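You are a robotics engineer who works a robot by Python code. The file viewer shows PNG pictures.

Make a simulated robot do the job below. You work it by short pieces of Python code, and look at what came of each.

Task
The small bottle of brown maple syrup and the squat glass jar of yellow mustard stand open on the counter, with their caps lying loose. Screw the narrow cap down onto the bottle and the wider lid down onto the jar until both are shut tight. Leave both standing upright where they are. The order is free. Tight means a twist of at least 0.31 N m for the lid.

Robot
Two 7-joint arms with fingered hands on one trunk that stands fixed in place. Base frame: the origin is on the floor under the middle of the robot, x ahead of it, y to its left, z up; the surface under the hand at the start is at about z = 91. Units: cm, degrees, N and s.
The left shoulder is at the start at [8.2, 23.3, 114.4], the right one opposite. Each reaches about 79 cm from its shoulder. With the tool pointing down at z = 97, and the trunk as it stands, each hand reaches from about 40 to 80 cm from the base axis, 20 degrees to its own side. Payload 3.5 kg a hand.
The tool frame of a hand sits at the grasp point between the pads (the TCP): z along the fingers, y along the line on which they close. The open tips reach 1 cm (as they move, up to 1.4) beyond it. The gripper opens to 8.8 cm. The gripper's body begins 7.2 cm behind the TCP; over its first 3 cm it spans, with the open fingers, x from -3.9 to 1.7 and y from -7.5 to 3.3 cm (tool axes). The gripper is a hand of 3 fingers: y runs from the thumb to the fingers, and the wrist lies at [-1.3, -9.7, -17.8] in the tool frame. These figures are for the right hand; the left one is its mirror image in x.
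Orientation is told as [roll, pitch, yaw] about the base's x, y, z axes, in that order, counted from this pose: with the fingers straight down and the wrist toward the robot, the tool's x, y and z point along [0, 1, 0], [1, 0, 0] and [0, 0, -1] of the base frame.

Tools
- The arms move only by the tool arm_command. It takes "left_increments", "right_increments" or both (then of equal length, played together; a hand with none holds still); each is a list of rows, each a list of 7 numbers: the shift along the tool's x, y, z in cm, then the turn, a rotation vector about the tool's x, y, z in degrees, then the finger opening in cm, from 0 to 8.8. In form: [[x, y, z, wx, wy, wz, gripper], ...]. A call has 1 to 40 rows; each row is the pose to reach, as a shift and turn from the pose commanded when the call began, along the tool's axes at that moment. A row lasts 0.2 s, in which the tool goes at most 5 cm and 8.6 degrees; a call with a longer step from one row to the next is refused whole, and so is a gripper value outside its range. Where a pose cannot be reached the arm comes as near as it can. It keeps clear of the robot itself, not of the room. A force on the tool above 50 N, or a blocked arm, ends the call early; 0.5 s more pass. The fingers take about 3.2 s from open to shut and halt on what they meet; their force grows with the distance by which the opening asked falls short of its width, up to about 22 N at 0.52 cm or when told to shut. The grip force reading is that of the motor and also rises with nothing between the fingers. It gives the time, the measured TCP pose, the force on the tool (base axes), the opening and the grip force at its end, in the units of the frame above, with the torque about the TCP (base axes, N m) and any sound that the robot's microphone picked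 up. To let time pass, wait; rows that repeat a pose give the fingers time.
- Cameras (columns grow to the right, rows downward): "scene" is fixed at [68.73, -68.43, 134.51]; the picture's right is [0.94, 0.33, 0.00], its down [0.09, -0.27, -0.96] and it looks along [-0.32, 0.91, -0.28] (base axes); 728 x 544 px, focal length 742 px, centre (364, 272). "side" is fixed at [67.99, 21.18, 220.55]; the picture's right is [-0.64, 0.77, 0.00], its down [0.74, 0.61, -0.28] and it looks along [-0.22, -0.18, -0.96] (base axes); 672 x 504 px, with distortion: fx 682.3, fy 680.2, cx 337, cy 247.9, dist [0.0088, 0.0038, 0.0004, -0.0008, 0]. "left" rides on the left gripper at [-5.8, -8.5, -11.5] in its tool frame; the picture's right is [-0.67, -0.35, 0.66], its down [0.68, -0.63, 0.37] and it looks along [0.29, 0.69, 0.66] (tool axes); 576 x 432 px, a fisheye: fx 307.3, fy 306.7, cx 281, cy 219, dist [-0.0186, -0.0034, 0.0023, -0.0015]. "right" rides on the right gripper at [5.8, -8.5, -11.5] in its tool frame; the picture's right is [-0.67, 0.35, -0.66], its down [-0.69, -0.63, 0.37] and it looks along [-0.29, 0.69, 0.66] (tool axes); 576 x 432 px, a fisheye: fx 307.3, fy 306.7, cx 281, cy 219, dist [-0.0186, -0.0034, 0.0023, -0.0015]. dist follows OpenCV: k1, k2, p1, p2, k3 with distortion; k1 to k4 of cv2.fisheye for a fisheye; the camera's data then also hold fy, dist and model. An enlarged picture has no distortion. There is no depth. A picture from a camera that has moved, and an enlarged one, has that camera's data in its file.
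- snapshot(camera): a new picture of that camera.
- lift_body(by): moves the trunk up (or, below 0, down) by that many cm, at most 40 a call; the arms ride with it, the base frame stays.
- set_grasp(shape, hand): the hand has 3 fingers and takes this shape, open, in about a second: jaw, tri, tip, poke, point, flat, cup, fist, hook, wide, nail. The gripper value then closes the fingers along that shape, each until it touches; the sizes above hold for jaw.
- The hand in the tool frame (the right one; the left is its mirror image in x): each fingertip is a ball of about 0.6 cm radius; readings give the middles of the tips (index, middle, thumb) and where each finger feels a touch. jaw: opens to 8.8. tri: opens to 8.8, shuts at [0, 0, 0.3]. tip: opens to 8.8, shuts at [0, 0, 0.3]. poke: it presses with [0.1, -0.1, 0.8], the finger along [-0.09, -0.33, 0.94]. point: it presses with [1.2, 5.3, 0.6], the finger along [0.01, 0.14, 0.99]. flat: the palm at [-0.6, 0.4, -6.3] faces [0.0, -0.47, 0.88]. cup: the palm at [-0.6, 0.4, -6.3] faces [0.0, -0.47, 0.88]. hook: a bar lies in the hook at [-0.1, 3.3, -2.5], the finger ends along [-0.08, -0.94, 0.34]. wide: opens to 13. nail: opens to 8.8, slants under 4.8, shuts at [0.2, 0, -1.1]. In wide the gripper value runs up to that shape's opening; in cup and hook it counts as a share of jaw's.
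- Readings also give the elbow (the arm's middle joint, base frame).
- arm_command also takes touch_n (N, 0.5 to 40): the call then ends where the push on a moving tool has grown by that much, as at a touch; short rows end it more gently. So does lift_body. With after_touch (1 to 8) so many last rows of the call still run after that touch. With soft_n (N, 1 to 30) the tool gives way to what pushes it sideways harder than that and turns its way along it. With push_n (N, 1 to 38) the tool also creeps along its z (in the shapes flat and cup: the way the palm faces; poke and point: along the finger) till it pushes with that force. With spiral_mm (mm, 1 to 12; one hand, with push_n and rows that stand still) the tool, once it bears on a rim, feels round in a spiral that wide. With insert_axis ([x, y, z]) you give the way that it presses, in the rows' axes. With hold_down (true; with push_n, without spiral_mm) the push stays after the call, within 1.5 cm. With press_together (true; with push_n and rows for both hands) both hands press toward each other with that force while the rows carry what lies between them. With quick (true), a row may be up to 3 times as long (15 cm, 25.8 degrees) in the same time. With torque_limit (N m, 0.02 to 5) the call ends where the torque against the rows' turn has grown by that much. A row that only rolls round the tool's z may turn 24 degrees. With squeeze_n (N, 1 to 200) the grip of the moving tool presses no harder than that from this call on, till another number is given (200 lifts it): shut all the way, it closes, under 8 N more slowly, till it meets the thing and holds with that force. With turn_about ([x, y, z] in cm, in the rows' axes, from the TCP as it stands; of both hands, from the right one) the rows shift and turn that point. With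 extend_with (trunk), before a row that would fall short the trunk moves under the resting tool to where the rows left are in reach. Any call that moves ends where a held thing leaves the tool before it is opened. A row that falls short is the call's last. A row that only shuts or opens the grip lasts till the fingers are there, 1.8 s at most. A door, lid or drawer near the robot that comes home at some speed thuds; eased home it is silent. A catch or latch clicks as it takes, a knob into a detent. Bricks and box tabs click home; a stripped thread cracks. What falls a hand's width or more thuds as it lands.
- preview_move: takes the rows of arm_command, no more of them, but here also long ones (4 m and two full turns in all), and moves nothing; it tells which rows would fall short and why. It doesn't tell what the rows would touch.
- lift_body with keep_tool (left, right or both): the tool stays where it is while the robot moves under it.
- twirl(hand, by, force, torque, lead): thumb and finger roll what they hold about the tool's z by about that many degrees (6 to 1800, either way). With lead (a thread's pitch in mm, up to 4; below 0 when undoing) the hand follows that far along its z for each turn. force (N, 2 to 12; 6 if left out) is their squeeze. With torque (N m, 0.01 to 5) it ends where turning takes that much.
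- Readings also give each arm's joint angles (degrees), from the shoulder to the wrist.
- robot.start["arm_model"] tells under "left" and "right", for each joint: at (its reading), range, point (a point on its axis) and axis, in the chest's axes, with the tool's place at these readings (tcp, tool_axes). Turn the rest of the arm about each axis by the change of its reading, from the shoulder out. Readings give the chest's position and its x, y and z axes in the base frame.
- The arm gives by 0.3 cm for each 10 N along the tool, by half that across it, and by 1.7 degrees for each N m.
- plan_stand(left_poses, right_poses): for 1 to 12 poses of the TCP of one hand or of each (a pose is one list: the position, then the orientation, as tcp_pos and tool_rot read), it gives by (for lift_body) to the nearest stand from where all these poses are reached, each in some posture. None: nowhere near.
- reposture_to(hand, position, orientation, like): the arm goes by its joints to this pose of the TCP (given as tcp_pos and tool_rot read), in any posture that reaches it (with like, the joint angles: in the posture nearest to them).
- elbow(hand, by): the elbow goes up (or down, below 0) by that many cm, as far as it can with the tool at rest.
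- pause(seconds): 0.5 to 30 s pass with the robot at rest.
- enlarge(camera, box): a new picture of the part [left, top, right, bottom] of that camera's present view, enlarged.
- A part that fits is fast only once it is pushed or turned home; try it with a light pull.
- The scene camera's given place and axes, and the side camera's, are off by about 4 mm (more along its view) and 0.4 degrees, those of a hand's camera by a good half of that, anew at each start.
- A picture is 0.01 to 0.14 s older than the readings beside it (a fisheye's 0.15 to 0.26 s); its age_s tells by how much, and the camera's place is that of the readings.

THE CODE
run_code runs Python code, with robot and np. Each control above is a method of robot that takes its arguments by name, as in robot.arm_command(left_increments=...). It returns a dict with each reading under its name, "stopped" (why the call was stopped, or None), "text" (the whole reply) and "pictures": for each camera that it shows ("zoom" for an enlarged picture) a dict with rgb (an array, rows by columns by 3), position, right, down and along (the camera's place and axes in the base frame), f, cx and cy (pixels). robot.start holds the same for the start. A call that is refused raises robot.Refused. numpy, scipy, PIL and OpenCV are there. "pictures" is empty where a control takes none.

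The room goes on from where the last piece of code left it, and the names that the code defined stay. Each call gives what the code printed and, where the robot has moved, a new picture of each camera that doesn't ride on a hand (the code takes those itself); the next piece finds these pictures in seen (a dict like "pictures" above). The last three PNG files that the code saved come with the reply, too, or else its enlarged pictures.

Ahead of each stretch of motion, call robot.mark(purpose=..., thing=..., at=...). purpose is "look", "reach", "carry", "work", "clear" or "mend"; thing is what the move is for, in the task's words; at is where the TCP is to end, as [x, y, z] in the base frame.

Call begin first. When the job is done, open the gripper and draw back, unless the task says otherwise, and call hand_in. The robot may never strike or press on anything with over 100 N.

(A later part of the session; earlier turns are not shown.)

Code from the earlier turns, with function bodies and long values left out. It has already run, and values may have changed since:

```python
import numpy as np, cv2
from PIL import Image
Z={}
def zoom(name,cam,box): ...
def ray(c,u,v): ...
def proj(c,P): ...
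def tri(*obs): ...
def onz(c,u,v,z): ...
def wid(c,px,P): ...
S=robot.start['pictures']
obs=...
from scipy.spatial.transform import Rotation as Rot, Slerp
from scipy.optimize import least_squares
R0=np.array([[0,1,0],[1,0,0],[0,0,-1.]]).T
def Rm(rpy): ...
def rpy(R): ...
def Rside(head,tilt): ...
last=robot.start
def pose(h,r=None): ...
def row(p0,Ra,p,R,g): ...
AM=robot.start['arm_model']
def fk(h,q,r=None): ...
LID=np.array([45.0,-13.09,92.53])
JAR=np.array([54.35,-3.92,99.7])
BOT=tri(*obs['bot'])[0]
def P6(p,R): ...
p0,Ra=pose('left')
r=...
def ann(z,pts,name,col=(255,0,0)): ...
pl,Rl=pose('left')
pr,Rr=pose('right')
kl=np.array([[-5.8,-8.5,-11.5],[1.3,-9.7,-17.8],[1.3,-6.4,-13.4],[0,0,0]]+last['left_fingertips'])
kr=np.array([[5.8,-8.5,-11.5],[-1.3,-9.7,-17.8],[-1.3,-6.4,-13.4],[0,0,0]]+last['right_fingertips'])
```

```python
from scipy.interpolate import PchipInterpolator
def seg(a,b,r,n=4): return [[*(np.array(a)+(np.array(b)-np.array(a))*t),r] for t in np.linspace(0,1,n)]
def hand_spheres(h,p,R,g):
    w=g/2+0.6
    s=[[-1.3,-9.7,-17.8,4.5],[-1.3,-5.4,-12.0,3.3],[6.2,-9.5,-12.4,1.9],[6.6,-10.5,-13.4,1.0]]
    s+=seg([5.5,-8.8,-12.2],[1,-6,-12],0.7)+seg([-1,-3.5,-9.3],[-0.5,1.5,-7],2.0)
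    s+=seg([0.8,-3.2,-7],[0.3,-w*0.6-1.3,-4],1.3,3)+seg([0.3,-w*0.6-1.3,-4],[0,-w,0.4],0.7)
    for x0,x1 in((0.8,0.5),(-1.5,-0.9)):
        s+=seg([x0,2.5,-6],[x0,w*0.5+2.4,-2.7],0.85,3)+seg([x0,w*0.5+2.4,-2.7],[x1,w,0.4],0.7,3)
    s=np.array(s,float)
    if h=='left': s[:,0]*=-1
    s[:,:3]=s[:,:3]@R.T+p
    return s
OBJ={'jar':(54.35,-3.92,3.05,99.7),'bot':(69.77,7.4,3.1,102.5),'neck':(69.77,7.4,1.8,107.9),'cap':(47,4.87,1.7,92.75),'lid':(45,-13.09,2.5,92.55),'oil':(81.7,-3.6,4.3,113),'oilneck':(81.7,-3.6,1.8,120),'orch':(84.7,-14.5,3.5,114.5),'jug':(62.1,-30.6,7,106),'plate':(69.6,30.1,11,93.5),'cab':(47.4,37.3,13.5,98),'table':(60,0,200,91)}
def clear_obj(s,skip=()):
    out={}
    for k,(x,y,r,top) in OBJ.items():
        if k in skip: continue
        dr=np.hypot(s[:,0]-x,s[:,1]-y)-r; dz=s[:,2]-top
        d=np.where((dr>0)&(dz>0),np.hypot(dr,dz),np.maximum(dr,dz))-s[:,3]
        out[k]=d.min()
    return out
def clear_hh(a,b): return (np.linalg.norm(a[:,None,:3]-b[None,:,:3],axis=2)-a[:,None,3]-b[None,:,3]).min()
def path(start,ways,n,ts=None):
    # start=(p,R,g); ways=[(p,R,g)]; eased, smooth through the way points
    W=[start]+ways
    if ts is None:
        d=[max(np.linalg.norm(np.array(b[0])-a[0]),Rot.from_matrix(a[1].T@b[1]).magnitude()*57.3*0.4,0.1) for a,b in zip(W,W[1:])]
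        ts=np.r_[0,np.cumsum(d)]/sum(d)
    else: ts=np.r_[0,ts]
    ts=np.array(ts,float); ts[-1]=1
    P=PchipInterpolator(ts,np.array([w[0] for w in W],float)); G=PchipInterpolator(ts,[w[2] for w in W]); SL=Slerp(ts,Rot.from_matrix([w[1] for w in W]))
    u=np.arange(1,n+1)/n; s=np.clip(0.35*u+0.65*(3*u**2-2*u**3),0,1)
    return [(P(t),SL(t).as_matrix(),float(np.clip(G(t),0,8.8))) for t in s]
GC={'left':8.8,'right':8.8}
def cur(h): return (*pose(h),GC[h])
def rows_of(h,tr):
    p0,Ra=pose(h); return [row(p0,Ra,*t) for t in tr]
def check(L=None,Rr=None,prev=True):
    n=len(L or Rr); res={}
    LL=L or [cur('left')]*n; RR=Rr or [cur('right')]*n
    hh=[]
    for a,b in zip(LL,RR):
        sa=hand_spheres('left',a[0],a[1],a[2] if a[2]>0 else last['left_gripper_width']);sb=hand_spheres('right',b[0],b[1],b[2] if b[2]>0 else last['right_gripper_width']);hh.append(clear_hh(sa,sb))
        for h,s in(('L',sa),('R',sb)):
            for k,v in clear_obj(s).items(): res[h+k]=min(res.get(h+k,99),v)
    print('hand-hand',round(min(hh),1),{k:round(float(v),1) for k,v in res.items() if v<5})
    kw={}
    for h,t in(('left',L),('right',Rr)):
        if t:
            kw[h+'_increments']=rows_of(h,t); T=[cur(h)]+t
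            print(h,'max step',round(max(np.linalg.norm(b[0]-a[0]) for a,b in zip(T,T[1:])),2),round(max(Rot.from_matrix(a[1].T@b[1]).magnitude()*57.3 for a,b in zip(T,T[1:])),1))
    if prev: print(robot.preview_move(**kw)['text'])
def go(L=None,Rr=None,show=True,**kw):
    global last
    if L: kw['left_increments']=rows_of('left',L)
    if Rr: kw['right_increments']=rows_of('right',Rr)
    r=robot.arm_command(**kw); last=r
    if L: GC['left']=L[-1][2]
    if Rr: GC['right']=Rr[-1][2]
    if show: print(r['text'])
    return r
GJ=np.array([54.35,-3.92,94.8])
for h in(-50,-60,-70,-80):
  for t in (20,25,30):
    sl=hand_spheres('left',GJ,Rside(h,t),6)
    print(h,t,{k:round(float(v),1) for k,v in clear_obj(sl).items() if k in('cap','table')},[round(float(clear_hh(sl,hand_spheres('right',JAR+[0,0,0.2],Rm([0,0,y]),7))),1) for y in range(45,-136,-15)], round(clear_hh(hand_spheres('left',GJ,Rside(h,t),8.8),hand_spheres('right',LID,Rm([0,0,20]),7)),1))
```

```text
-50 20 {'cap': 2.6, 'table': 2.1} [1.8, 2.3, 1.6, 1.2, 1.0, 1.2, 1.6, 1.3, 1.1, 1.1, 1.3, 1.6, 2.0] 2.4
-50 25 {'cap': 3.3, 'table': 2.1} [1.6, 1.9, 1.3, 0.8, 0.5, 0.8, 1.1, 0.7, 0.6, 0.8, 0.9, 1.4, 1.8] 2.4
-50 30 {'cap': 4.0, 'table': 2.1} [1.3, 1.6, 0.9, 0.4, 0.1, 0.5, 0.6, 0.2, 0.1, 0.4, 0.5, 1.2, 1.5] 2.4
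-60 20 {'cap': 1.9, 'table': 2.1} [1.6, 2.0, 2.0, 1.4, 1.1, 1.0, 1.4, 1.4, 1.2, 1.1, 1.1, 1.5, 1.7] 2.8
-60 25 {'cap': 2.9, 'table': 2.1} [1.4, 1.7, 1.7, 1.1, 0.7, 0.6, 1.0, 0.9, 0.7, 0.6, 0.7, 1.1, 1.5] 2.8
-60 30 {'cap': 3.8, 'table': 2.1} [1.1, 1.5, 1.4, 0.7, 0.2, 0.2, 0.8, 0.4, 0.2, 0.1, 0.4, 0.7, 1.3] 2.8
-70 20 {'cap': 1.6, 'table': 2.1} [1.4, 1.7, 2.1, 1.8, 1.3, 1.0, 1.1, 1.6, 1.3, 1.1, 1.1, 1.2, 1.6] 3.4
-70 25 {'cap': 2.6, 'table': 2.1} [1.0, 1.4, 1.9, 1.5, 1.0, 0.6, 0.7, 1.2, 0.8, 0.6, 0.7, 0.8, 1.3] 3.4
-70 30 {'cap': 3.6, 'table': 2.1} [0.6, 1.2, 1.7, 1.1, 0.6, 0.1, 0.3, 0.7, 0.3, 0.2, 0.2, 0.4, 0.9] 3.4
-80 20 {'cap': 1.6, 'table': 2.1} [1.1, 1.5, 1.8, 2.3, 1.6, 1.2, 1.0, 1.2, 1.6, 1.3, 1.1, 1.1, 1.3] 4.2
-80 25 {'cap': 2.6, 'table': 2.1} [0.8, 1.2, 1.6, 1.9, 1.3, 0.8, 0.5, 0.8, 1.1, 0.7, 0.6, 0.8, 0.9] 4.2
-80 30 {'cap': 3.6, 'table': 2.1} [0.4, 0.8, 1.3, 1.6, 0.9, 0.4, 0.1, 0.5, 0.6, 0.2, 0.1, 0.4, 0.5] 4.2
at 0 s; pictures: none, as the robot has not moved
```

```python
GJ=np.array([54.35,-3.92,94.3])
for h,t in((-50,17),(-55,17),(-55,19),(-60,19)):
    sl=hand_spheres('left',GJ,Rside(h,t),6)
    print(h,t,{k:round(float(v),1) for k,v in clear_obj(sl).items() if k in('cap','table')},[round(float(clear_hh(sl,hand_spheres('right',JAR+[0,0,0.2],Rm([0,0,y]),7))),1) for y in range(45,-136,-15)])
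RJ=Rside(-55,18)
zh=RJ[:,2].copy(); zh[2]=0; zh/=np.linalg.norm(zh)
preJ=GJ-5.5*zh+[0,0,3.0]
L=path(cur('left'),[(GJ-9*zh+[0,1,8],Rside(-55,22),8.8),(preJ,RJ,8.8)],22,ts=[0.86,1])
Rr=path(cur('right'),[(LID+[0,0,5.0],Rm([0,0,25]),7.2)],22)
check(L,Rr)
print(rpy(RJ))
# reach of the later stroke
p0,Ra=pose('right')
print(robot.preview_move(right_increments=[row(p0,Ra,LID,Rm([0,0,25]),7)]+[row(p0,Ra,JAR+[0,0,3],Rm([0,0,40]),7)]+[row(p0,Ra,JAR+[0,0,0.5],Rm([0,0,y]),7) for y in range(40,-131,-10)])['text'])
```

```text
-50 17 {'cap': 1.7, 'table': 1.6} [2.4, 2.8, 2.3, 1.9, 1.7, 1.8, 2.2, 2.0, 1.8, 1.8, 2.0, 2.2, 2.6]
-55 17 {'cap': 1.4, 'table': 1.6} [2.3, 2.7, 2.4, 2.0, 1.7, 1.7, 2.2, 2.0, 1.8, 1.8, 1.9, 2.2, 2.4]
-55 19 {'cap': 1.7, 'table': 1.6} [2.2, 2.6, 2.3, 1.9, 1.5, 1.6, 2.0, 1.8, 1.6, 1.7, 1.7, 2.1, 2.4]
-60 19 {'cap': 1.3, 'table': 1.6} [2.1, 2.4, 2.5, 2.0, 1.6, 1.5, 1.8, 1.9, 1.7, 1.6, 1.7, 2.0, 2.2]
hand-hand 6.9 {'Ljar': 3.3, 'Lcap': 4.3, 'Ltable': 4.6, 'Rjar': 4.7, 'Rlid': 4.2}
left max step 2.04 5.3
right max step 1.84 1.5
every row is in reach
left fingertips at the last pose, as now bent (base frame): [[55.3, 3.1, 98.0], [55.2, 3.4, 96.7], [47.0, -2.4, 97.6]]
right fingertips at the last pose, as now bent (base frame): [[49.2, -10.6, 97.5], [49.9, -11.8, 97.4], [40.4, -15.2, 97.6]]
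[-72.   0.  35.]
every row is in reach
right fingertips at the last pose, as now bent (base frame): [[51.5, -8.0, 100.2], [50.4, -7.2, 100.1], [57.5, -0.1, 100.3]]
at 0 s; pictures: scene, side
```

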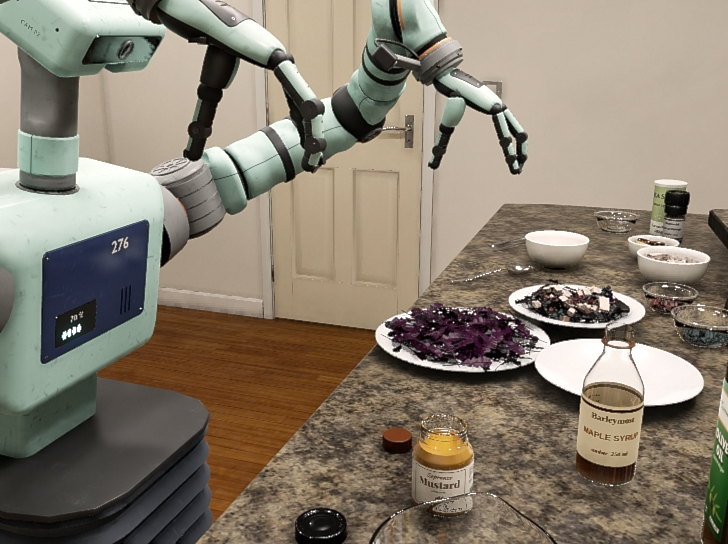

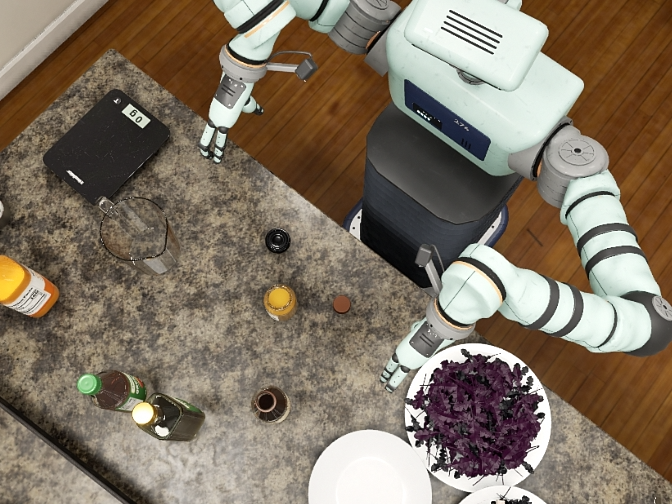

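```python
robot.mark(purpose="reach",thing="wider lid (right hand) and mustard jar (left hand)",at=[45.0,-13.1,92.6])
r=go(L,Rr)
print(r['pictures'].keys())
def hands(name='hands'):
    global HL,HR
    HL=robot.snapshot(camera='left')['pictures']['left'];HR=robot.snapshot(camera='right')['pictures']['right']
    Image.fromarray(np.concatenate([HL['rgb'],HR['rgb']],1)).save(name+'.png')
def zoomat(name,cam,P,half):
    c={'left':globals().get('HL'),'right':globals().get('HR'),'scene':S['scene'],'side':S['side']}[cam]
    u,v=proj(c,P)[0]; H,W=c['rgb'].shape[:2]
    return zoom(name,cam,[int(max(0,u-half)),int(max(0,v-half)),int(min(W,u+half)),int(min(H,v+half))])
def circ(P,r,n=60): a=np.linspace(0,2*np.pi,n,endpoint=False); return np.array(P)+np.stack([r*np.cos(a),r*np.sin(a),0*a],1)
def ann(z,pts,name,col=(0,255,255)):
    im=z['rgb'].copy()
    for u,v in proj(z,pts): cv2.circle(im,(int(round(u)),int(round(v))),1,col,-1)
    Image.fromarray(im).save(name+'.png')
hands()
ann(zoomat('l1','left',JAR-[0,0,3.5],100),np.r_[circ(JAR,2.22),circ([*JAR[:2],91],3.0)],'l1')
ann(zoomat('r1','right',LID,70),np.r_[circ(LID,2.4),circ([*LID[:2],91],2.5)],'r1')
```

```text
time_s: 5.7
left_tcp_pos: [51.17, 0.55, 97.57]
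left_tool_rot: [-71.9, 0.0, 35.1]
left_ft_force: [0.8, 0.1, -0.2]
left_ft_torque: [0.01, 0.0, 0.03]
left_gripper_width: 8.77
left_grip_force: 0.1
left_shape: jaw
left_fingertips: [[-0.49, 4.86, 0.17], [0.95, 4.98, 0.38], [0.0, -5.06, 0.07]]
left_joint angles: [42.4, 30.5, -46.3, 127.2, 12.3, -86.5, 160.1]
left_elbow: [25.37, 34.78, 91.03]
right_tcp_pos: [45.15, -13.26, 97.43]
right_tool_rot: [-0.2, 0.0, 24.8]
right_ft_force: [0.0, 0.4, 0.1]
right_ft_torque: [-0.01, 0.02, -0.01]
right_gripper_width: 7.59
right_grip_force: 0.1
right_shape: jaw
right_fingertips: [[0.51, 3.78, 0.42], [-0.91, 4.15, 0.3], [-0.03, -4.34, 0.31]]
right_joint angles: [88.8, 73.3, -71.4, 132.7, -138.4, 76.5, -138.6]
right_elbow: [28.16, -45.65, 118.06]
left joints allow a turn about the tool's z of: [310.0, -50.0]
right joints allow a turn about the tool's z of: [350.0, -20.0]
trunk travel left (down, up): [-20.5, 24.9]
chest position: [2.33, -0.03, 112.79]
chest axes: [[0.9859, 0.0001, -0.1671], [0.0, 1.0, 0.0005], [0.1671, -0.0005, 0.9859]]
dict_keys([])
at 6 s; pictures: scene, side, hands.png, l1.png, r1.png
```

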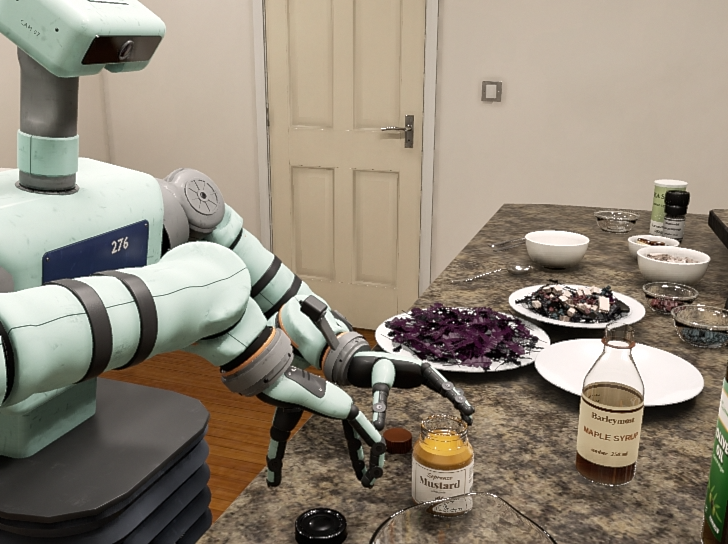

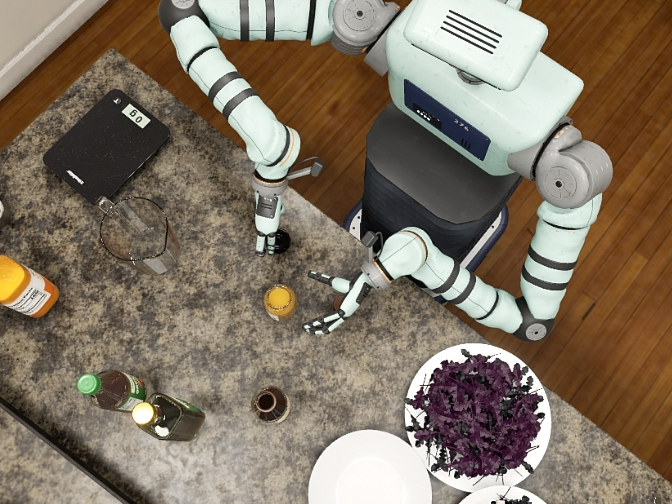

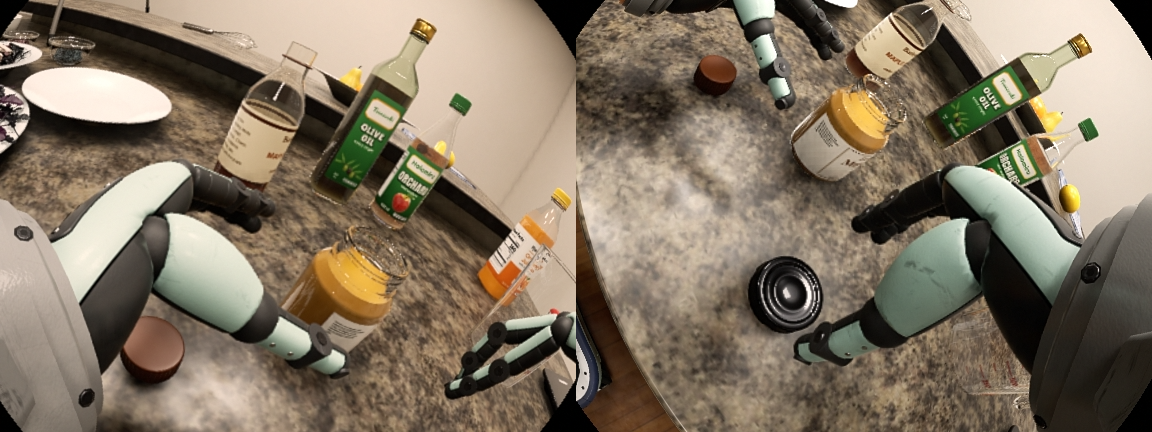

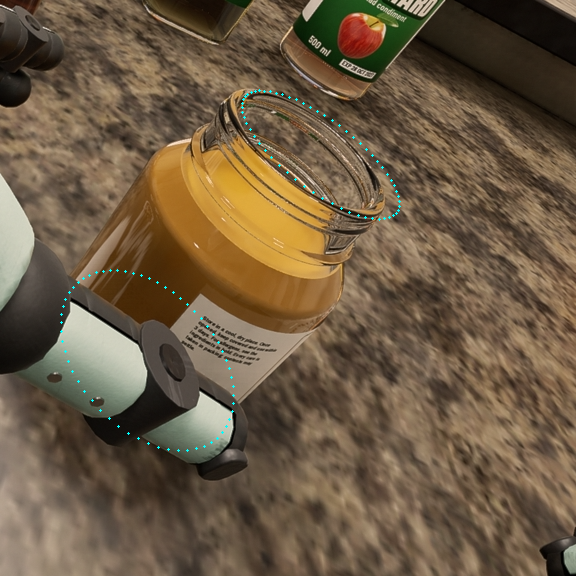

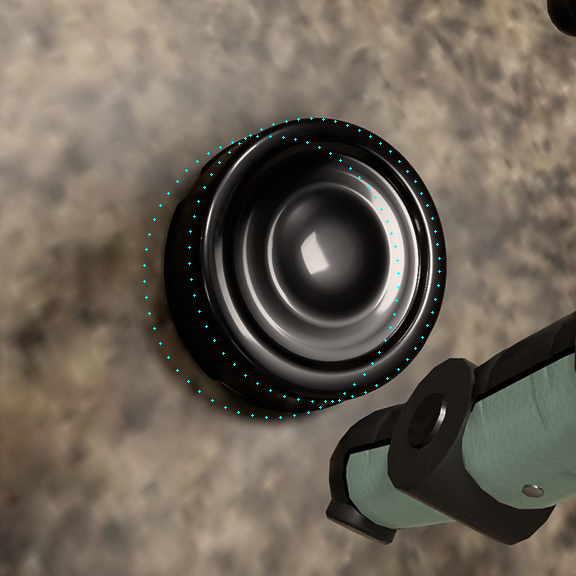

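```python
VIEWS=[]
def addview(cam,c,r=None):
    Rt=pose(cam,r)[1] if cam in('left','right') else np.eye(3)
    VIEWS.append(dict(cam=cam,c=c,Rt=Rt))
for k in('side','scene','left','right'): addview(k,S[k],robot.start)
addview('left',HL);addview('right',HR)
RES=0.1;X0,X1,Y0,Y1=35,90,-45,30
gx,gy=np.meshgrid(np.arange(X0,X1,RES),np.arange(Y0,Y1,RES),indexing='ij')
GP=np.stack([gx.ravel(),gy.ravel(),np.full(gx.size,91.)],1)
def ortho(c):
    uv=proj(c,GP).reshape(*gx.shape,2).astype(np.float32)
    front=(((GP-c['position'])@c['along'])>3).reshape(gx.shape)
    g=cv2.cvtColor(c['rgb'],cv2.COLOR_RGB2GRAY).astype(np.float32)
    o=cv2.remap(g,uv[...,0]-0.5,uv[...,1]-0.5,cv2.INTER_CUBIC)
    H,W=g.shape; m=front&(uv[...,0]>2)&(uv[...,0]<W-3)&(uv[...,1]>2)&(uv[...,1]<H-3)
    o=np.log(np.clip(o,0,255)+20);o=cv2.GaussianBlur(o,(0,0),1.5)-cv2.GaussianBlur(o,(0,0),10)
    return o,m
def matches(i,j):
    a,ma=VIEWS[i]['o'];b,mb=VIEWS[j]['o'];out=[];w=18;s=14
    for x in range(w+s,a.shape[0]-w-s,25):
        for y in range(w+s,a.shape[1]-w-s,25):
            if not(ma[x-w:x+w+1,y-w:y+w+1].all() and mb[x-w-s:x+w+s+1,y-w-s:y+w+s+1].all()): continue
            m=cv2.matchTemplate(b[x-w-s:x+w+s+1,y-w-s:y+w+s+1],a[x-w:x+w+1,y-w:y+w+1],cv2.TM_CCOEFF_NORMED)
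            k,l=np.unravel_index(m.argmax(),m.shape)
            if m[k,l]<0.86 or k in(0,2*s) or l in(0,2*s): continue
            if a[x-w:x+w+1,y-w:y+w+1].std()>0.2 or a[x-w:x+w+1,y-w:y+w+1].std()<0.04: continue
            dk=0.5*(m[k-1,l]-m[k+1,l])/(m[k-1,l]-2*m[k,l]+m[k+1,l]);dl=0.5*(m[k,l-1]-m[k,l+1])/(m[k,l-1]-2*m[k,l]+m[k,l+1])
            Pa=np.array([X0+x*RES,Y0+y*RES,91]);Pb=Pa+[(k+dk-s)*RES,(l+dl-s)*RES,0]
            out.append((Pa,Pb))
    return np.array(out)
MT={}
def allmatch():
    for v in VIEWS:
        if 'o' not in v: v['o']=ortho(v['c'])
    for i in range(len(VIEWS)):
        for j in range(i+1,len(VIEWS)):
            if (i,j) not in MT: MT[i,j]=matches(i,j)
    print({k:len(v) for k,v in MT.items() if len(v)})
CAMS=['side','scene','left','right']
def corr(x,i):
    v=VIEWS[i];k=CAMS.index(v['cam']);e=x[6*k:6*k+6];n=x[25+6*i:31+6*i]
    return v['Rt']@e[:3]+n[:3],Rot.from_rotvec(np.radians(v['Rt']@e[3:]+n[3:])).as_matrix()
def ba():
    global XC
    allmatch()
    def f(x):
        z=91+x[24];res=[]
        C=[corr(x,i) for i in range(len(VIEWS))]
        def mp(i,P):
            o=VIEWS[i]['c']['position'];d=(P-o)@C[i][1].T;o=o+C[i][0];return (o+d*((z-o[2])/d[:,2:]))[:,:2]
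        for (i,j),m in MT.items():
            if len(m):
                e=(mp(i,m[:,0])-mp(j,m[:,1])).ravel()/0.06; res.append(np.sign(e)*np.sqrt(2*np.log1p(e*e/2)))
        sg=np.r_[[0.4]*3,[0.3]*3,[0.4]*3,[0.3]*3,[0.2]*3,[0.2]*3,[0.2]*3,[0.2]*3,0.4]
        for v in VIEWS: sg=np.r_[sg,([0.04]*3+[0.1]*3) if v['cam'] in('left','right') else [1e-3]*6]
        return np.r_[np.concatenate(res),x/sg]
    s=least_squares(f,np.zeros(25+6*len(VIEWS)));XC=s.x
    sd=np.sqrt(np.diag(np.linalg.inv(s.jac.T@s.jac)))
    print('median res',np.median(np.abs(s.fun))*0.06,'table',91+XC[24],sd[24])
    for k,c in enumerate(CAMS): print(c,XC[6*k:6*k+6].round(2),sd[6*k:6*k+6].round(2))
    print(XC[25:].reshape(-1,6)[2:].round(2))
ba()
def fixv(c,i):
    t,Rc=corr(XC,i);c=dict(c);c['position']=c['position']+t
    for k in('right','down','along'): c[k]=Rc@c[k]
    return c
vi={'sd':0,'sc':1,'l_':2,'r_':3}
def nm(c): return [k for k,v in Z.items() if v is c][0]
for k,o in obs.items(): print(k,tri(*[(fixv(c,vi[nm(c)[:2]]),u,v) for c,u,v in o]))
ann(fixv(Z['l1'],4),np.r_[circ(JAR,2.22),circ([*JAR[:2],91],3.0)],'l1')
ann(fixv(Z['r1'],5),np.r_[circ(LID,2.4),circ([*LID[:2],91],2.5)],'r1')
for u,v in((345,230),(400,277),(500,362)): print(onz(S['side'],u,v,91))
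```

```text
{(0, 1): 85, (0, 2): 155, (0, 3): 186, (0, 4): 74, (0, 5): 32, (1, 2): 49, (1, 3): 51, (1, 4): 20, (1, 5): 16, (2, 3): 139, (2, 4): 91, (2, 5): 17, (3, 4): 82, (3, 5): 42, (4, 5): 13}
median res 0.011024774940989206 table 91.27885786536295 0.08655537095568945
side [ 0.7  -0.18 -0.46  0.04  0.27 -0.21] [0.17 0.15 0.17 0.07 0.06 0.08]
scene [-0.1   0.2   0.06  0.02 -0.23  0.21] [0.14 0.12 0.07 0.02 0.02 0.08]
left [-0.23 -0.    0.3   0.27 -0.07 -0.15] [0.07 0.09 0.06 0.08 0.07 0.08]
right [ 0.15 -0.07 -0.11  0.17  0.06  0.11] [0.06 0.09 0.07 0.07 0.07 0.1 ]
[[ 0.06  0.03 -0.05 -0.08  0.11  0.05]
 [ 0.06 -0.    0.02 -0.07  0.04 -0.02]
 [-0.06 -0.01  0.05  0.06  0.02  0.04]
 [-0.06 -0.02 -0.02  0.08  0.03 -0.  ]]
lid (array([ 44.92, -12.99,  92.5 ]), [0.04, 0.01, 0.05])
jar (array([54.24, -3.88, 99.75]), [0.07, 0.05, 0.05, 0.06])
cap (array([46.9 ,  4.84, 92.84]), [0.05, 0.02, 0.01, 0.07])
bot (array([ 69.59,   7.38, 107.94]), [0.06, 0.05, 0.09, 0.01])
[34.51310359 -4.53277625 91.        ]
[35.11957544  9.91094762 91.        ]
[36.08708168 34.65971527 91.        ]
at 6 s; pictures: l1.png, r1.png
```

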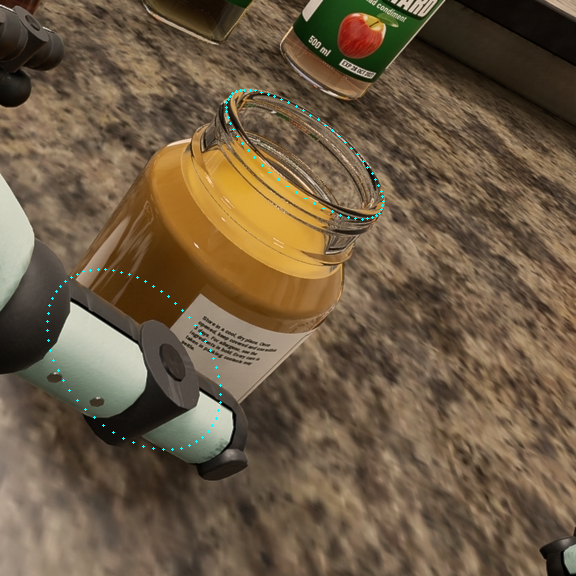

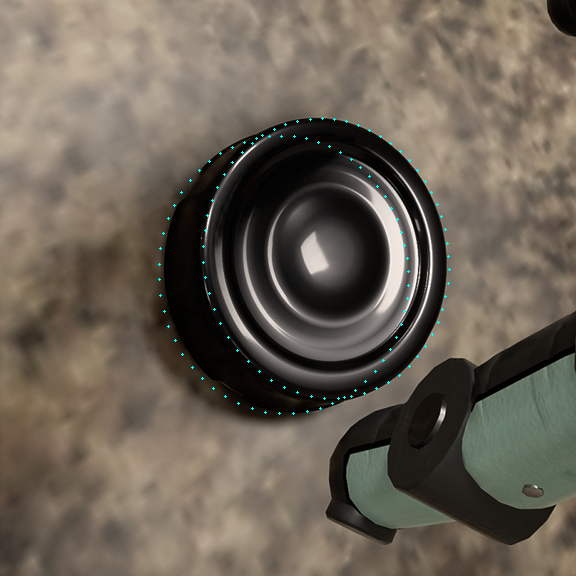

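```python
LID=np.array([44.93,-13.0,92.5]);JAR=np.array([54.27,-3.89,99.75]);CAP=np.array([46.9,4.84,92.84]);BOT=np.array([69.6,7.38,107.94]);TZ=91.25
OBJ['table']=(60,0,200,TZ)
GJ=np.array([*JAR[:2],94.6])-0.3*zh
def ik(h,p,R,q0,ez=None):
    def f(q):
        a,b,pts=fk(h,q); r=np.r_[(a-p)*3,Rot.from_matrix(b@R.T).as_rotvec(degrees=True),(q-q0)*0.002]
        return np.r_[r,pts[3,2]-ez] if ez is not None else r
    s=least_squares(f,q0); return s.x,fk(h,s.x)[2]
def fore_clear(pts):
    P=pts[3]+np.linspace(0,1,20)[:,None]*(pts[5]-pts[3]); return (np.hypot(np.maximum(35-P[:,0],0),np.maximum(P[:,2]-TZ,0))-4.5).min()
q0=np.array(last['left_joint angles'])
for ez in (None,88,92,96,100,104):
    q,pts=ik('left',GJ,RJ,q0,ez); print(ez,q.round(0),pts[3].round(1),pts[5].round(1),round(fore_clear(pts),1))
print(fore_clear(fk('left',q0)[2]))
```

```text
None [ 46.  24. -51. 113.   5. -79. 162.] [27.3 31.1 90.9] [36.2  5.  98.9] 0.4
88 [ 40.  18. -43. 113.   3. -76. 150.] [24.3 28.7 88. ] [36.2  5.  98.9] 0.3
92 [ 49.  26. -53. 114.   6. -81. 166.] [28.2 31.7 92. ] [36.2  5.  98.9] 0.5
96 [ 57.  32. -63. 114.  10. -84. 178.] [31.  33.1 96. ] [36.2  5.  98.9] 1.6
100 [ 66.  35. -72. 114.  14. -87. 190.] [ 33.3  33.5 100. ] [36.2  5.  98.9] 3.1
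104 [ 74.  38. -81. 114.  17. -89. 200.] [ 35.2  33.2 104. ] [36.2  5.  98.9] 3.1
3.205680972027846
at 6 s; pictures: none, as the robot has not moved
```

```python
def fore_clear(pts):
    P=np.r_[pts[3]+np.linspace(0,1,8)[:,None]*(pts[4]-pts[3]),pts[4]+np.linspace(0,1,20)[:,None]*(pts[5]-pts[4])]; return (np.hypot(np.maximum(35-P[:,0],0),np.maximum(P[:,2]-TZ,0))-4.3).min()
for h in(-55,-48,-42,-36):
  for t in (18,22):
    G=np.array([*JAR[:2],94.6]);sl=hand_spheres('left',G,Rside(h,t),6)
    out=[]
    for ez in(None,87):
        q,pts=ik('left',G,Rside(h,t),q0,ez); out.append((q.round(0).tolist(),pts[3].round(0).tolist(),round(float(fore_clear(pts)),1)))
    print(h,t,out,'hh',min(round(float(clear_hh(sl,hand_spheres('right',JAR+[0,0,0.1],Rm([0,0,y]),7))),1) for y in range(45,-136,-15)),round(clear_hh(hand_spheres('left',G,Rside(h,t),8.8),hand_spheres('right',LID,Rm([0,0,25]),7)),1))
    print('   ',robot.preview_move(left_increments=rows_of('left',[(G,Rside(h,t),8.8)]),right_increments=rows_of('right',[(LID,Rm([0,0,25]),7)]))['text'].split('\n')[0])
ann(fixv(zoom('e','side',[300,170,560,370]),0),[[x,y,TZ] for y in range(-10,40) for x in (35,)],'e')
```

```text
-55 18 [([47.0, 24.0, -51.0, 113.0, 5.0, -79.0, 162.0], [27.0, 31.0, 91.0], -1.1), ([37.0, 14.0, -40.0, 112.0, 1.0, -74.0, 145.0], [23.0, 27.0, 87.0], -0.6)] hh 1.3 2.3
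    every row is in reach
-55 22 [([48.0, 24.0, -50.0, 113.0, 11.0, -84.0, 159.0], [28.0, 30.0, 91.0], -1.1), ([38.0, 12.0, -39.0, 113.0, 6.0, -78.0, 141.0], [23.0, 26.0, 87.0], -0.3)] hh 1.0 2.3
    every row is in reach
-48 18 [([46.0, 19.0, -51.0, 111.0, 2.0, -88.0, 166.0], [27.0, 28.0, 90.0], -0.8), ([38.0, 12.0, -43.0, 111.0, -3.0, -83.0, 153.0], [23.0, 26.0, 87.0], -0.2)] hh 1.3 2.1
    every row is in reach
-48 22 [([47.0, 18.0, -49.0, 112.0, 8.0, -93.0, 163.0], [27.0, 28.0, 90.0], -0.8), ([39.0, 10.0, -41.0, 111.0, 1.0, -87.0, 149.0], [24.0, 25.0, 87.0], 0.1)] hh 0.9 2.1
    every row is in reach
-42 18 [([45.0, 14.0, -50.0, 109.0, -1.0, -95.0, 169.0], [26.0, 26.0, 89.0], -0.5), ([39.0, 9.0, -45.0, 109.0, -6.0, -90.0, 159.0], [24.0, 24.0, 87.0], 0.1)] hh 1.3 2.1
    every row is in reach
-42 22 [([46.0, 13.0, -49.0, 110.0, 4.0, -99.0, 166.0], [26.0, 25.0, 89.0], -0.4), ([39.0, 7.0, -43.0, 109.0, -3.0, -93.0, 155.0], [24.0, 23.0, 87.0], 0.4)] hh 1.0 2.1
    every row is in reach
-36 18 [([44.0, 9.0, -50.0, 107.0, -4.0, -102.0, 172.0], [26.0, 24.0, 88.0], -0.2), ([40.0, 5.0, -46.0, 107.0, -9.0, -97.0, 164.0], [23.0, 22.0, 87.0], 0.3)] hh 1.3 2.3
    every row is in reach
-36 22 [([45.0, 8.0, -48.0, 107.0, 1.0, -105.0, 168.0], [26.0, 23.0, 89.0], -0.0), ([40.0, 3.0, -43.0, 107.0, -6.0, -99.0, 160.0], [23.0, 21.0, 87.0], 0.6)] hh 0.9 2.3
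    every row is in reach
at 6 s; pictures: scene, side, e.png
```

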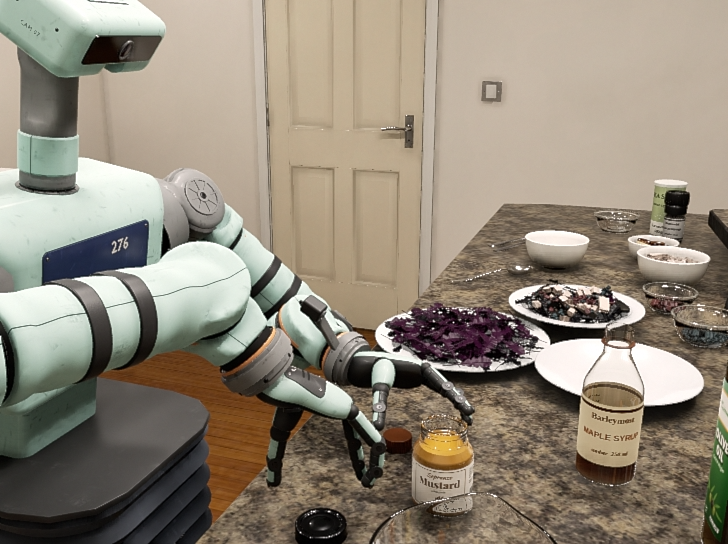

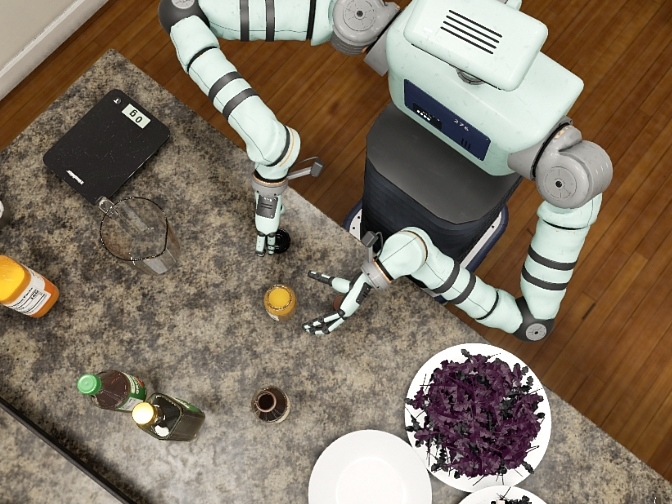

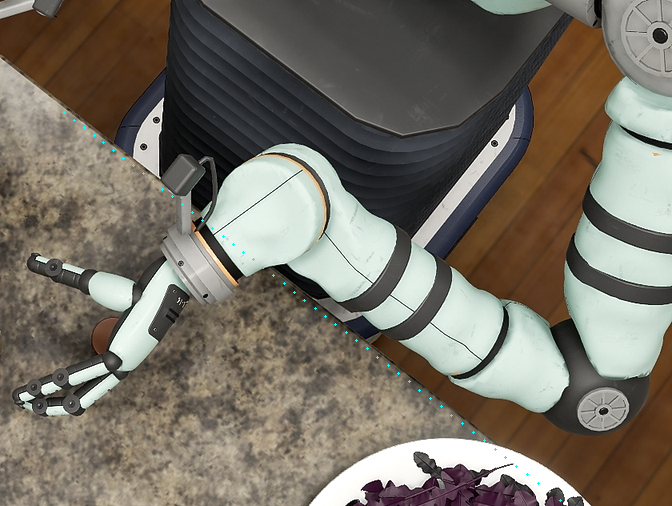

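```python
RJ=Rside(-37,20); zh=RJ[:,2].copy(); zh[2]=0; zh/=np.linalg.norm(zh)
GJ=np.array([*JAR[:2],94.7])-0.2*zh
OBJ['jar']=(*JAR[:2],3.05,99.75)
RL=Rm([0,0,25]); GL=np.array([*LID[:2],92.4])+0.15*RL[:,0]
L=path(cur('left'),[(GJ-3*zh+[0,0.5,2.0],Rside(-42,20),8.8),(GJ,RJ,8.8)],12)
Rr=path(cur('right'),[(GL,RL,6.8)],12)
check(L,Rr)
for t in L[::2]:
    q,pts=ik('left',t[0],t[1],q0); print(q.round(0),round(fore_clear(pts),1), round(clear_obj(hand_spheres('left',*t))['jar'],1))
```

```text
hand-hand 2.1 {'Ljar': 1.2, 'Lcap': 2.7, 'Ltable': 1.8, 'Rjar': 4.7, 'Rlid': 0.8, 'Rtable': 0.1}
left max step 0.88 2.5
right max step 0.55 0.0
every row is in reach
left fingertips at the last pose, as now bent (base frame): [[57.2, -0.1, 95.2], [57.0, 0.2, 93.8], [51.1, -7.8, 94.7]]
right fingertips at the last pose, as now bent (base frame): [[47.9, -10.6, 92.2], [48.9, -11.7, 92.4], [40.8, -14.5, 92.4]]
[ 43.  29. -46. 126.  12. -87. 160.] 1.4 3.2
[ 42.  26. -47. 125.  10. -93. 161.] 1.4 2.9
[ 42.  20. -47. 123.   8. -99. 163.] 1.5 2.4
[  42.   15.  -47.  119.    4. -103.  165.] 1.5 2.0
[  43.   12.  -48.  114.    2. -103.  167.] 0.9 1.4
[  44.   10.  -49.  109.   -0. -103.  169.] 0.2 1.2
at 6 s; pictures: scene, side
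```

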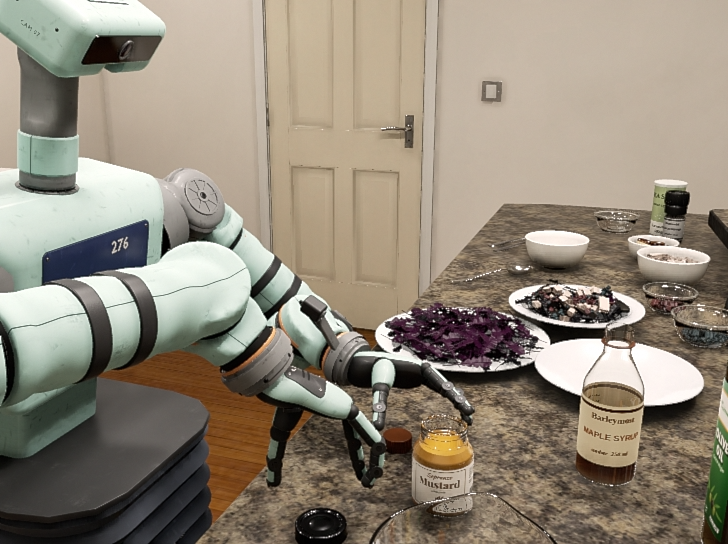

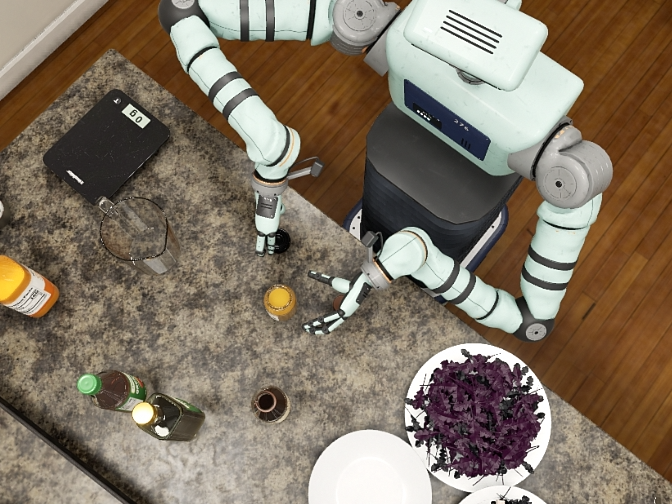

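```python
r=go(L,Rr,touch_n=4)
hands()
def fixc(c,cam):
    k=CAMS.index(cam);e=XC[6*k:6*k+6];Rt=pose(cam)[1] if cam in('left','right') else np.eye(3)
    c=dict(c);c['position']=c['position']+Rt@e[:3];Rc=Rot.from_rotvec(np.radians(Rt@e[3:])).as_matrix()
    for a in('right','down','along'): c[a]=Rc@c[a]
    return c
def tips(h): p,R=pose(h); return (p+np.array(last[h+'_fingertips'])@R.T).round(2)
print(tips('left'),tips('right'),fore_clear(fk('left',last['left_joint angles'])[2]))
zoom('s','scene',[250,370,490,544]);
```

```text
time_s: 9.6
left_tcp_pos: [54.09, -3.75, 94.84]
left_tool_rot: [-69.9, 0.1, 52.8]
left_ft_force: [0.1, 0.4, 0.0]
left_ft_torque: [-0.03, 0.0, -0.02]
left_gripper_width: 8.77
left_grip_force: 0.1
left_shape: jaw
left_fingertips: [[-0.49, 4.86, 0.17], [0.95, 4.98, 0.38], [0.0, -5.06, 0.07]]
left_joint angles: [39.5, 4.6, -44.2, 108.9, -6.7, -98.1, 160.5]
left_elbow: [23.34, 21.83, 86.62]
right_tcp_pos: [44.64, -12.63, 92.7]
right_tool_rot: [-0.2, 0.1, 25.4]
right_ft_force: [-0.3, -1.0, 1.0]
right_ft_torque: [0.03, -0.03, 0.03]
right_gripper_width: 6.87
right_grip_force: 0.1
right_shape: jaw
right_fingertips: [[0.57, 4.06, 0.26], [-0.9, 3.96, 0.32], [-0.03, -4.0, 0.19]]
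right_joint angles: [83.3, 69.9, -74.9, 133.2, -148.0, 74.6, -133.9]
right_elbow: [28.95, -45.14, 115.02]
left joints allow a turn about the tool's z of: [290.0, -20.0]
right joints allow a turn about the tool's z of: [60.0, -30.0]
trunk travel left (down, up): [-20.5, 24.9]
chest position: [2.23, -0.15, 112.72]
chest axes: [[0.9859, 0.0002, -0.1672], [0.0, 1.0, 0.001], [0.1672, -0.001, 0.9859]]
[[ 5.729e+01 -8.000e-02  9.523e+01]
 [ 5.712e+01  2.000e-01  9.381e+01]
 [ 5.108e+01 -7.820e+00  9.482e+01]] [[ 48.06 -10.37  92.43]
 [ 48.6  -11.75  92.38]
 [ 41.04 -14.37  92.52]] 0.9137702580108717
at 10 s; pictures: scene, side, hands.png, s.png
```

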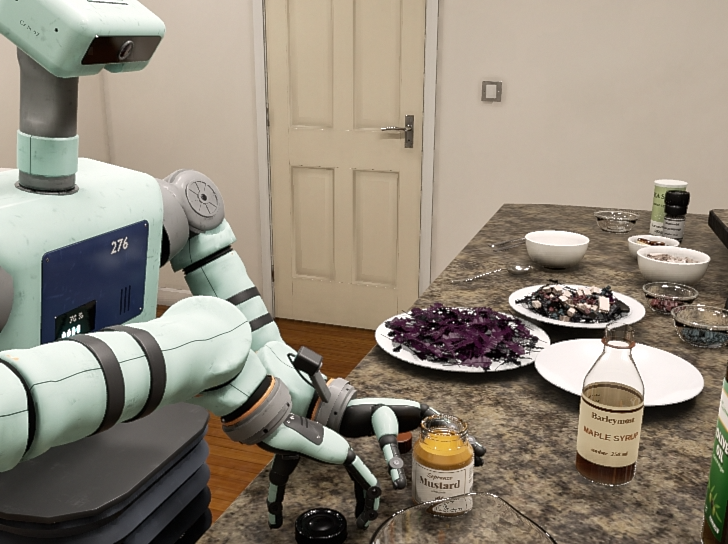

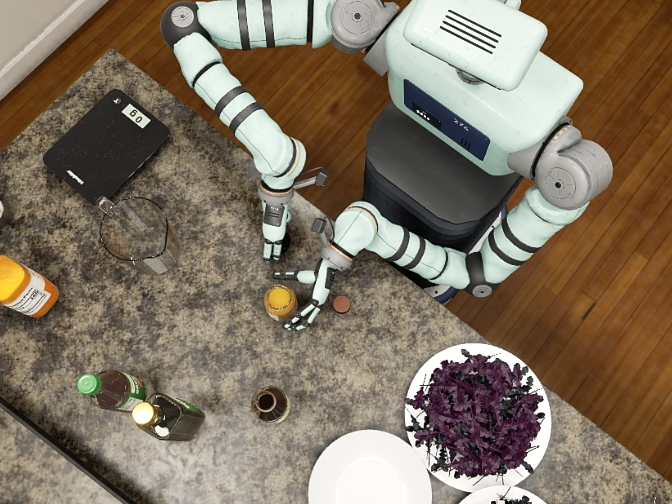

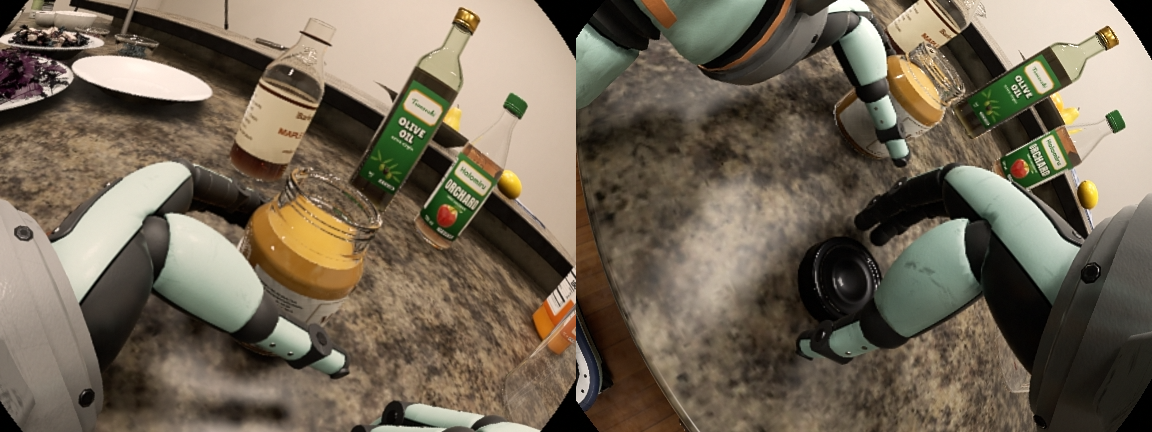

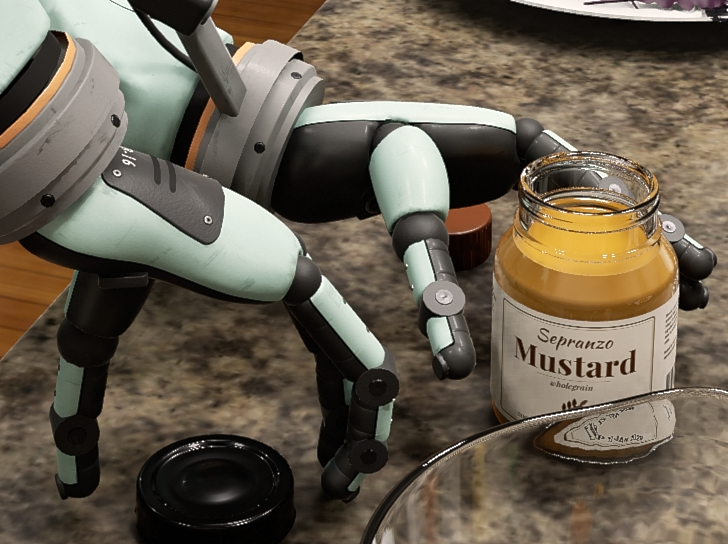

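```python
p0,Ra=pose('right'); d=Ra.T@np.array([0.2,-0.2,-0.42])
def cmd(**kw):
    global last
    last=robot.arm_command(**kw)
    for h in('left','right'):
        if h+'_increments' in kw: GC[h]=kw[h+'_increments'][-1][6]
    print(last['text']); return last
d=[float(v) for v in d]
r=cmd(right_increments=[[*d,0,0,0,6.3],[*d,0,0,0,5.8],[*d,0,0,0,0]],left_increments=[[0,0,0,0,0,0,8.2],[0,0,0,0,0,0,7.6],[0,0,0,0,0,0,0]])
np.set_printoptions(suppress=True)
print(tips('left'),tips('right'))
hands()
ann(fixc(zoom('s','scene',[250,370,490,544]),'scene'),np.r_[circ(JAR,2.22),circ(LID,2.4)],'s')
ann(fixc(zoomat('r1','right',LID,80),'right'),circ(LID,2.4),'r1')
```

```text
time_s: 13.0
left_tcp_pos: [54.04, -3.73, 94.83]
left_tool_rot: [-69.9, 0.0, 52.8]
left_ft_force: [1.4, -0.7, 2.0]
left_mean force: [0.14, -0.26, 0.21]
left_ft_torque: [0.03, -0.04, 0.0]
left_gripper_width: 4.74
left_grip_force: 21.4
left_shape: jaw
left_fingertips: [[-0.52, 3.2, 0.33], [0.82, 3.29, 0.3], [0.08, -3.24, 0.28]]
left_touch: [[-0.51, 2.93, 0.29], [0.97, 2.85, 0.28], [0.04, -2.76, 0.27]]
left_joint angles: [39.4, 4.6, -44.3, 109.0, -6.8, -98.1, 160.5]
left_elbow: [23.02, 22.14, 87.04]
right_tcp_pos: [44.92, -12.81, 92.25]
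right_tool_rot: [-0.1, 0.1, 25.4]
right_ft_force: [-0.6, 0.4, -0.3]
right_mean force: [0.12, -0.03, 0.1]
right_ft_torque: [-0.02, -0.01, -0.01]
right_gripper_width: 3.95
right_grip_force: 21.7
right_shape: jaw
right_fingertips: [[0.48, 2.66, 0.3], [-1.01, 2.78, 0.29], [0.04, -2.8, 0.3]]
right_touch: [[0.47, 2.45, 0.36], [-0.88, 2.52, 0.39], [-0.04, -2.47, 0.26]]
right_joint angles: [82.7, 70.0, -75.1, 132.6, -148.2, 73.8, -134.1]
right_elbow: [28.78, -45.46, 115.07]
left joints allow a turn about the tool's z of: [300.0, -20.0]
right joints allow a turn about the tool's z of: [60.0, -30.0]
trunk travel left (down, up): [-20.5, 24.9]
chest position: [2.23, -0.17, 112.72]
chest axes: [[0.9859, 0.0002, -0.1672], [0.0, 1.0, 0.0011], [0.1672, -0.0011, 0.9859]]
[[56.36 -1.48 95.2 ]
 [56.03 -1.11 93.96]
 [52.27 -6.45 94.66]] [[ 47.12 -11.24  91.94]
 [ 47.86 -12.53  91.96]
 [ 42.37 -13.98  91.95]]
at 13 s; pictures: scene, side, hands.png, s.png, r1.png
```

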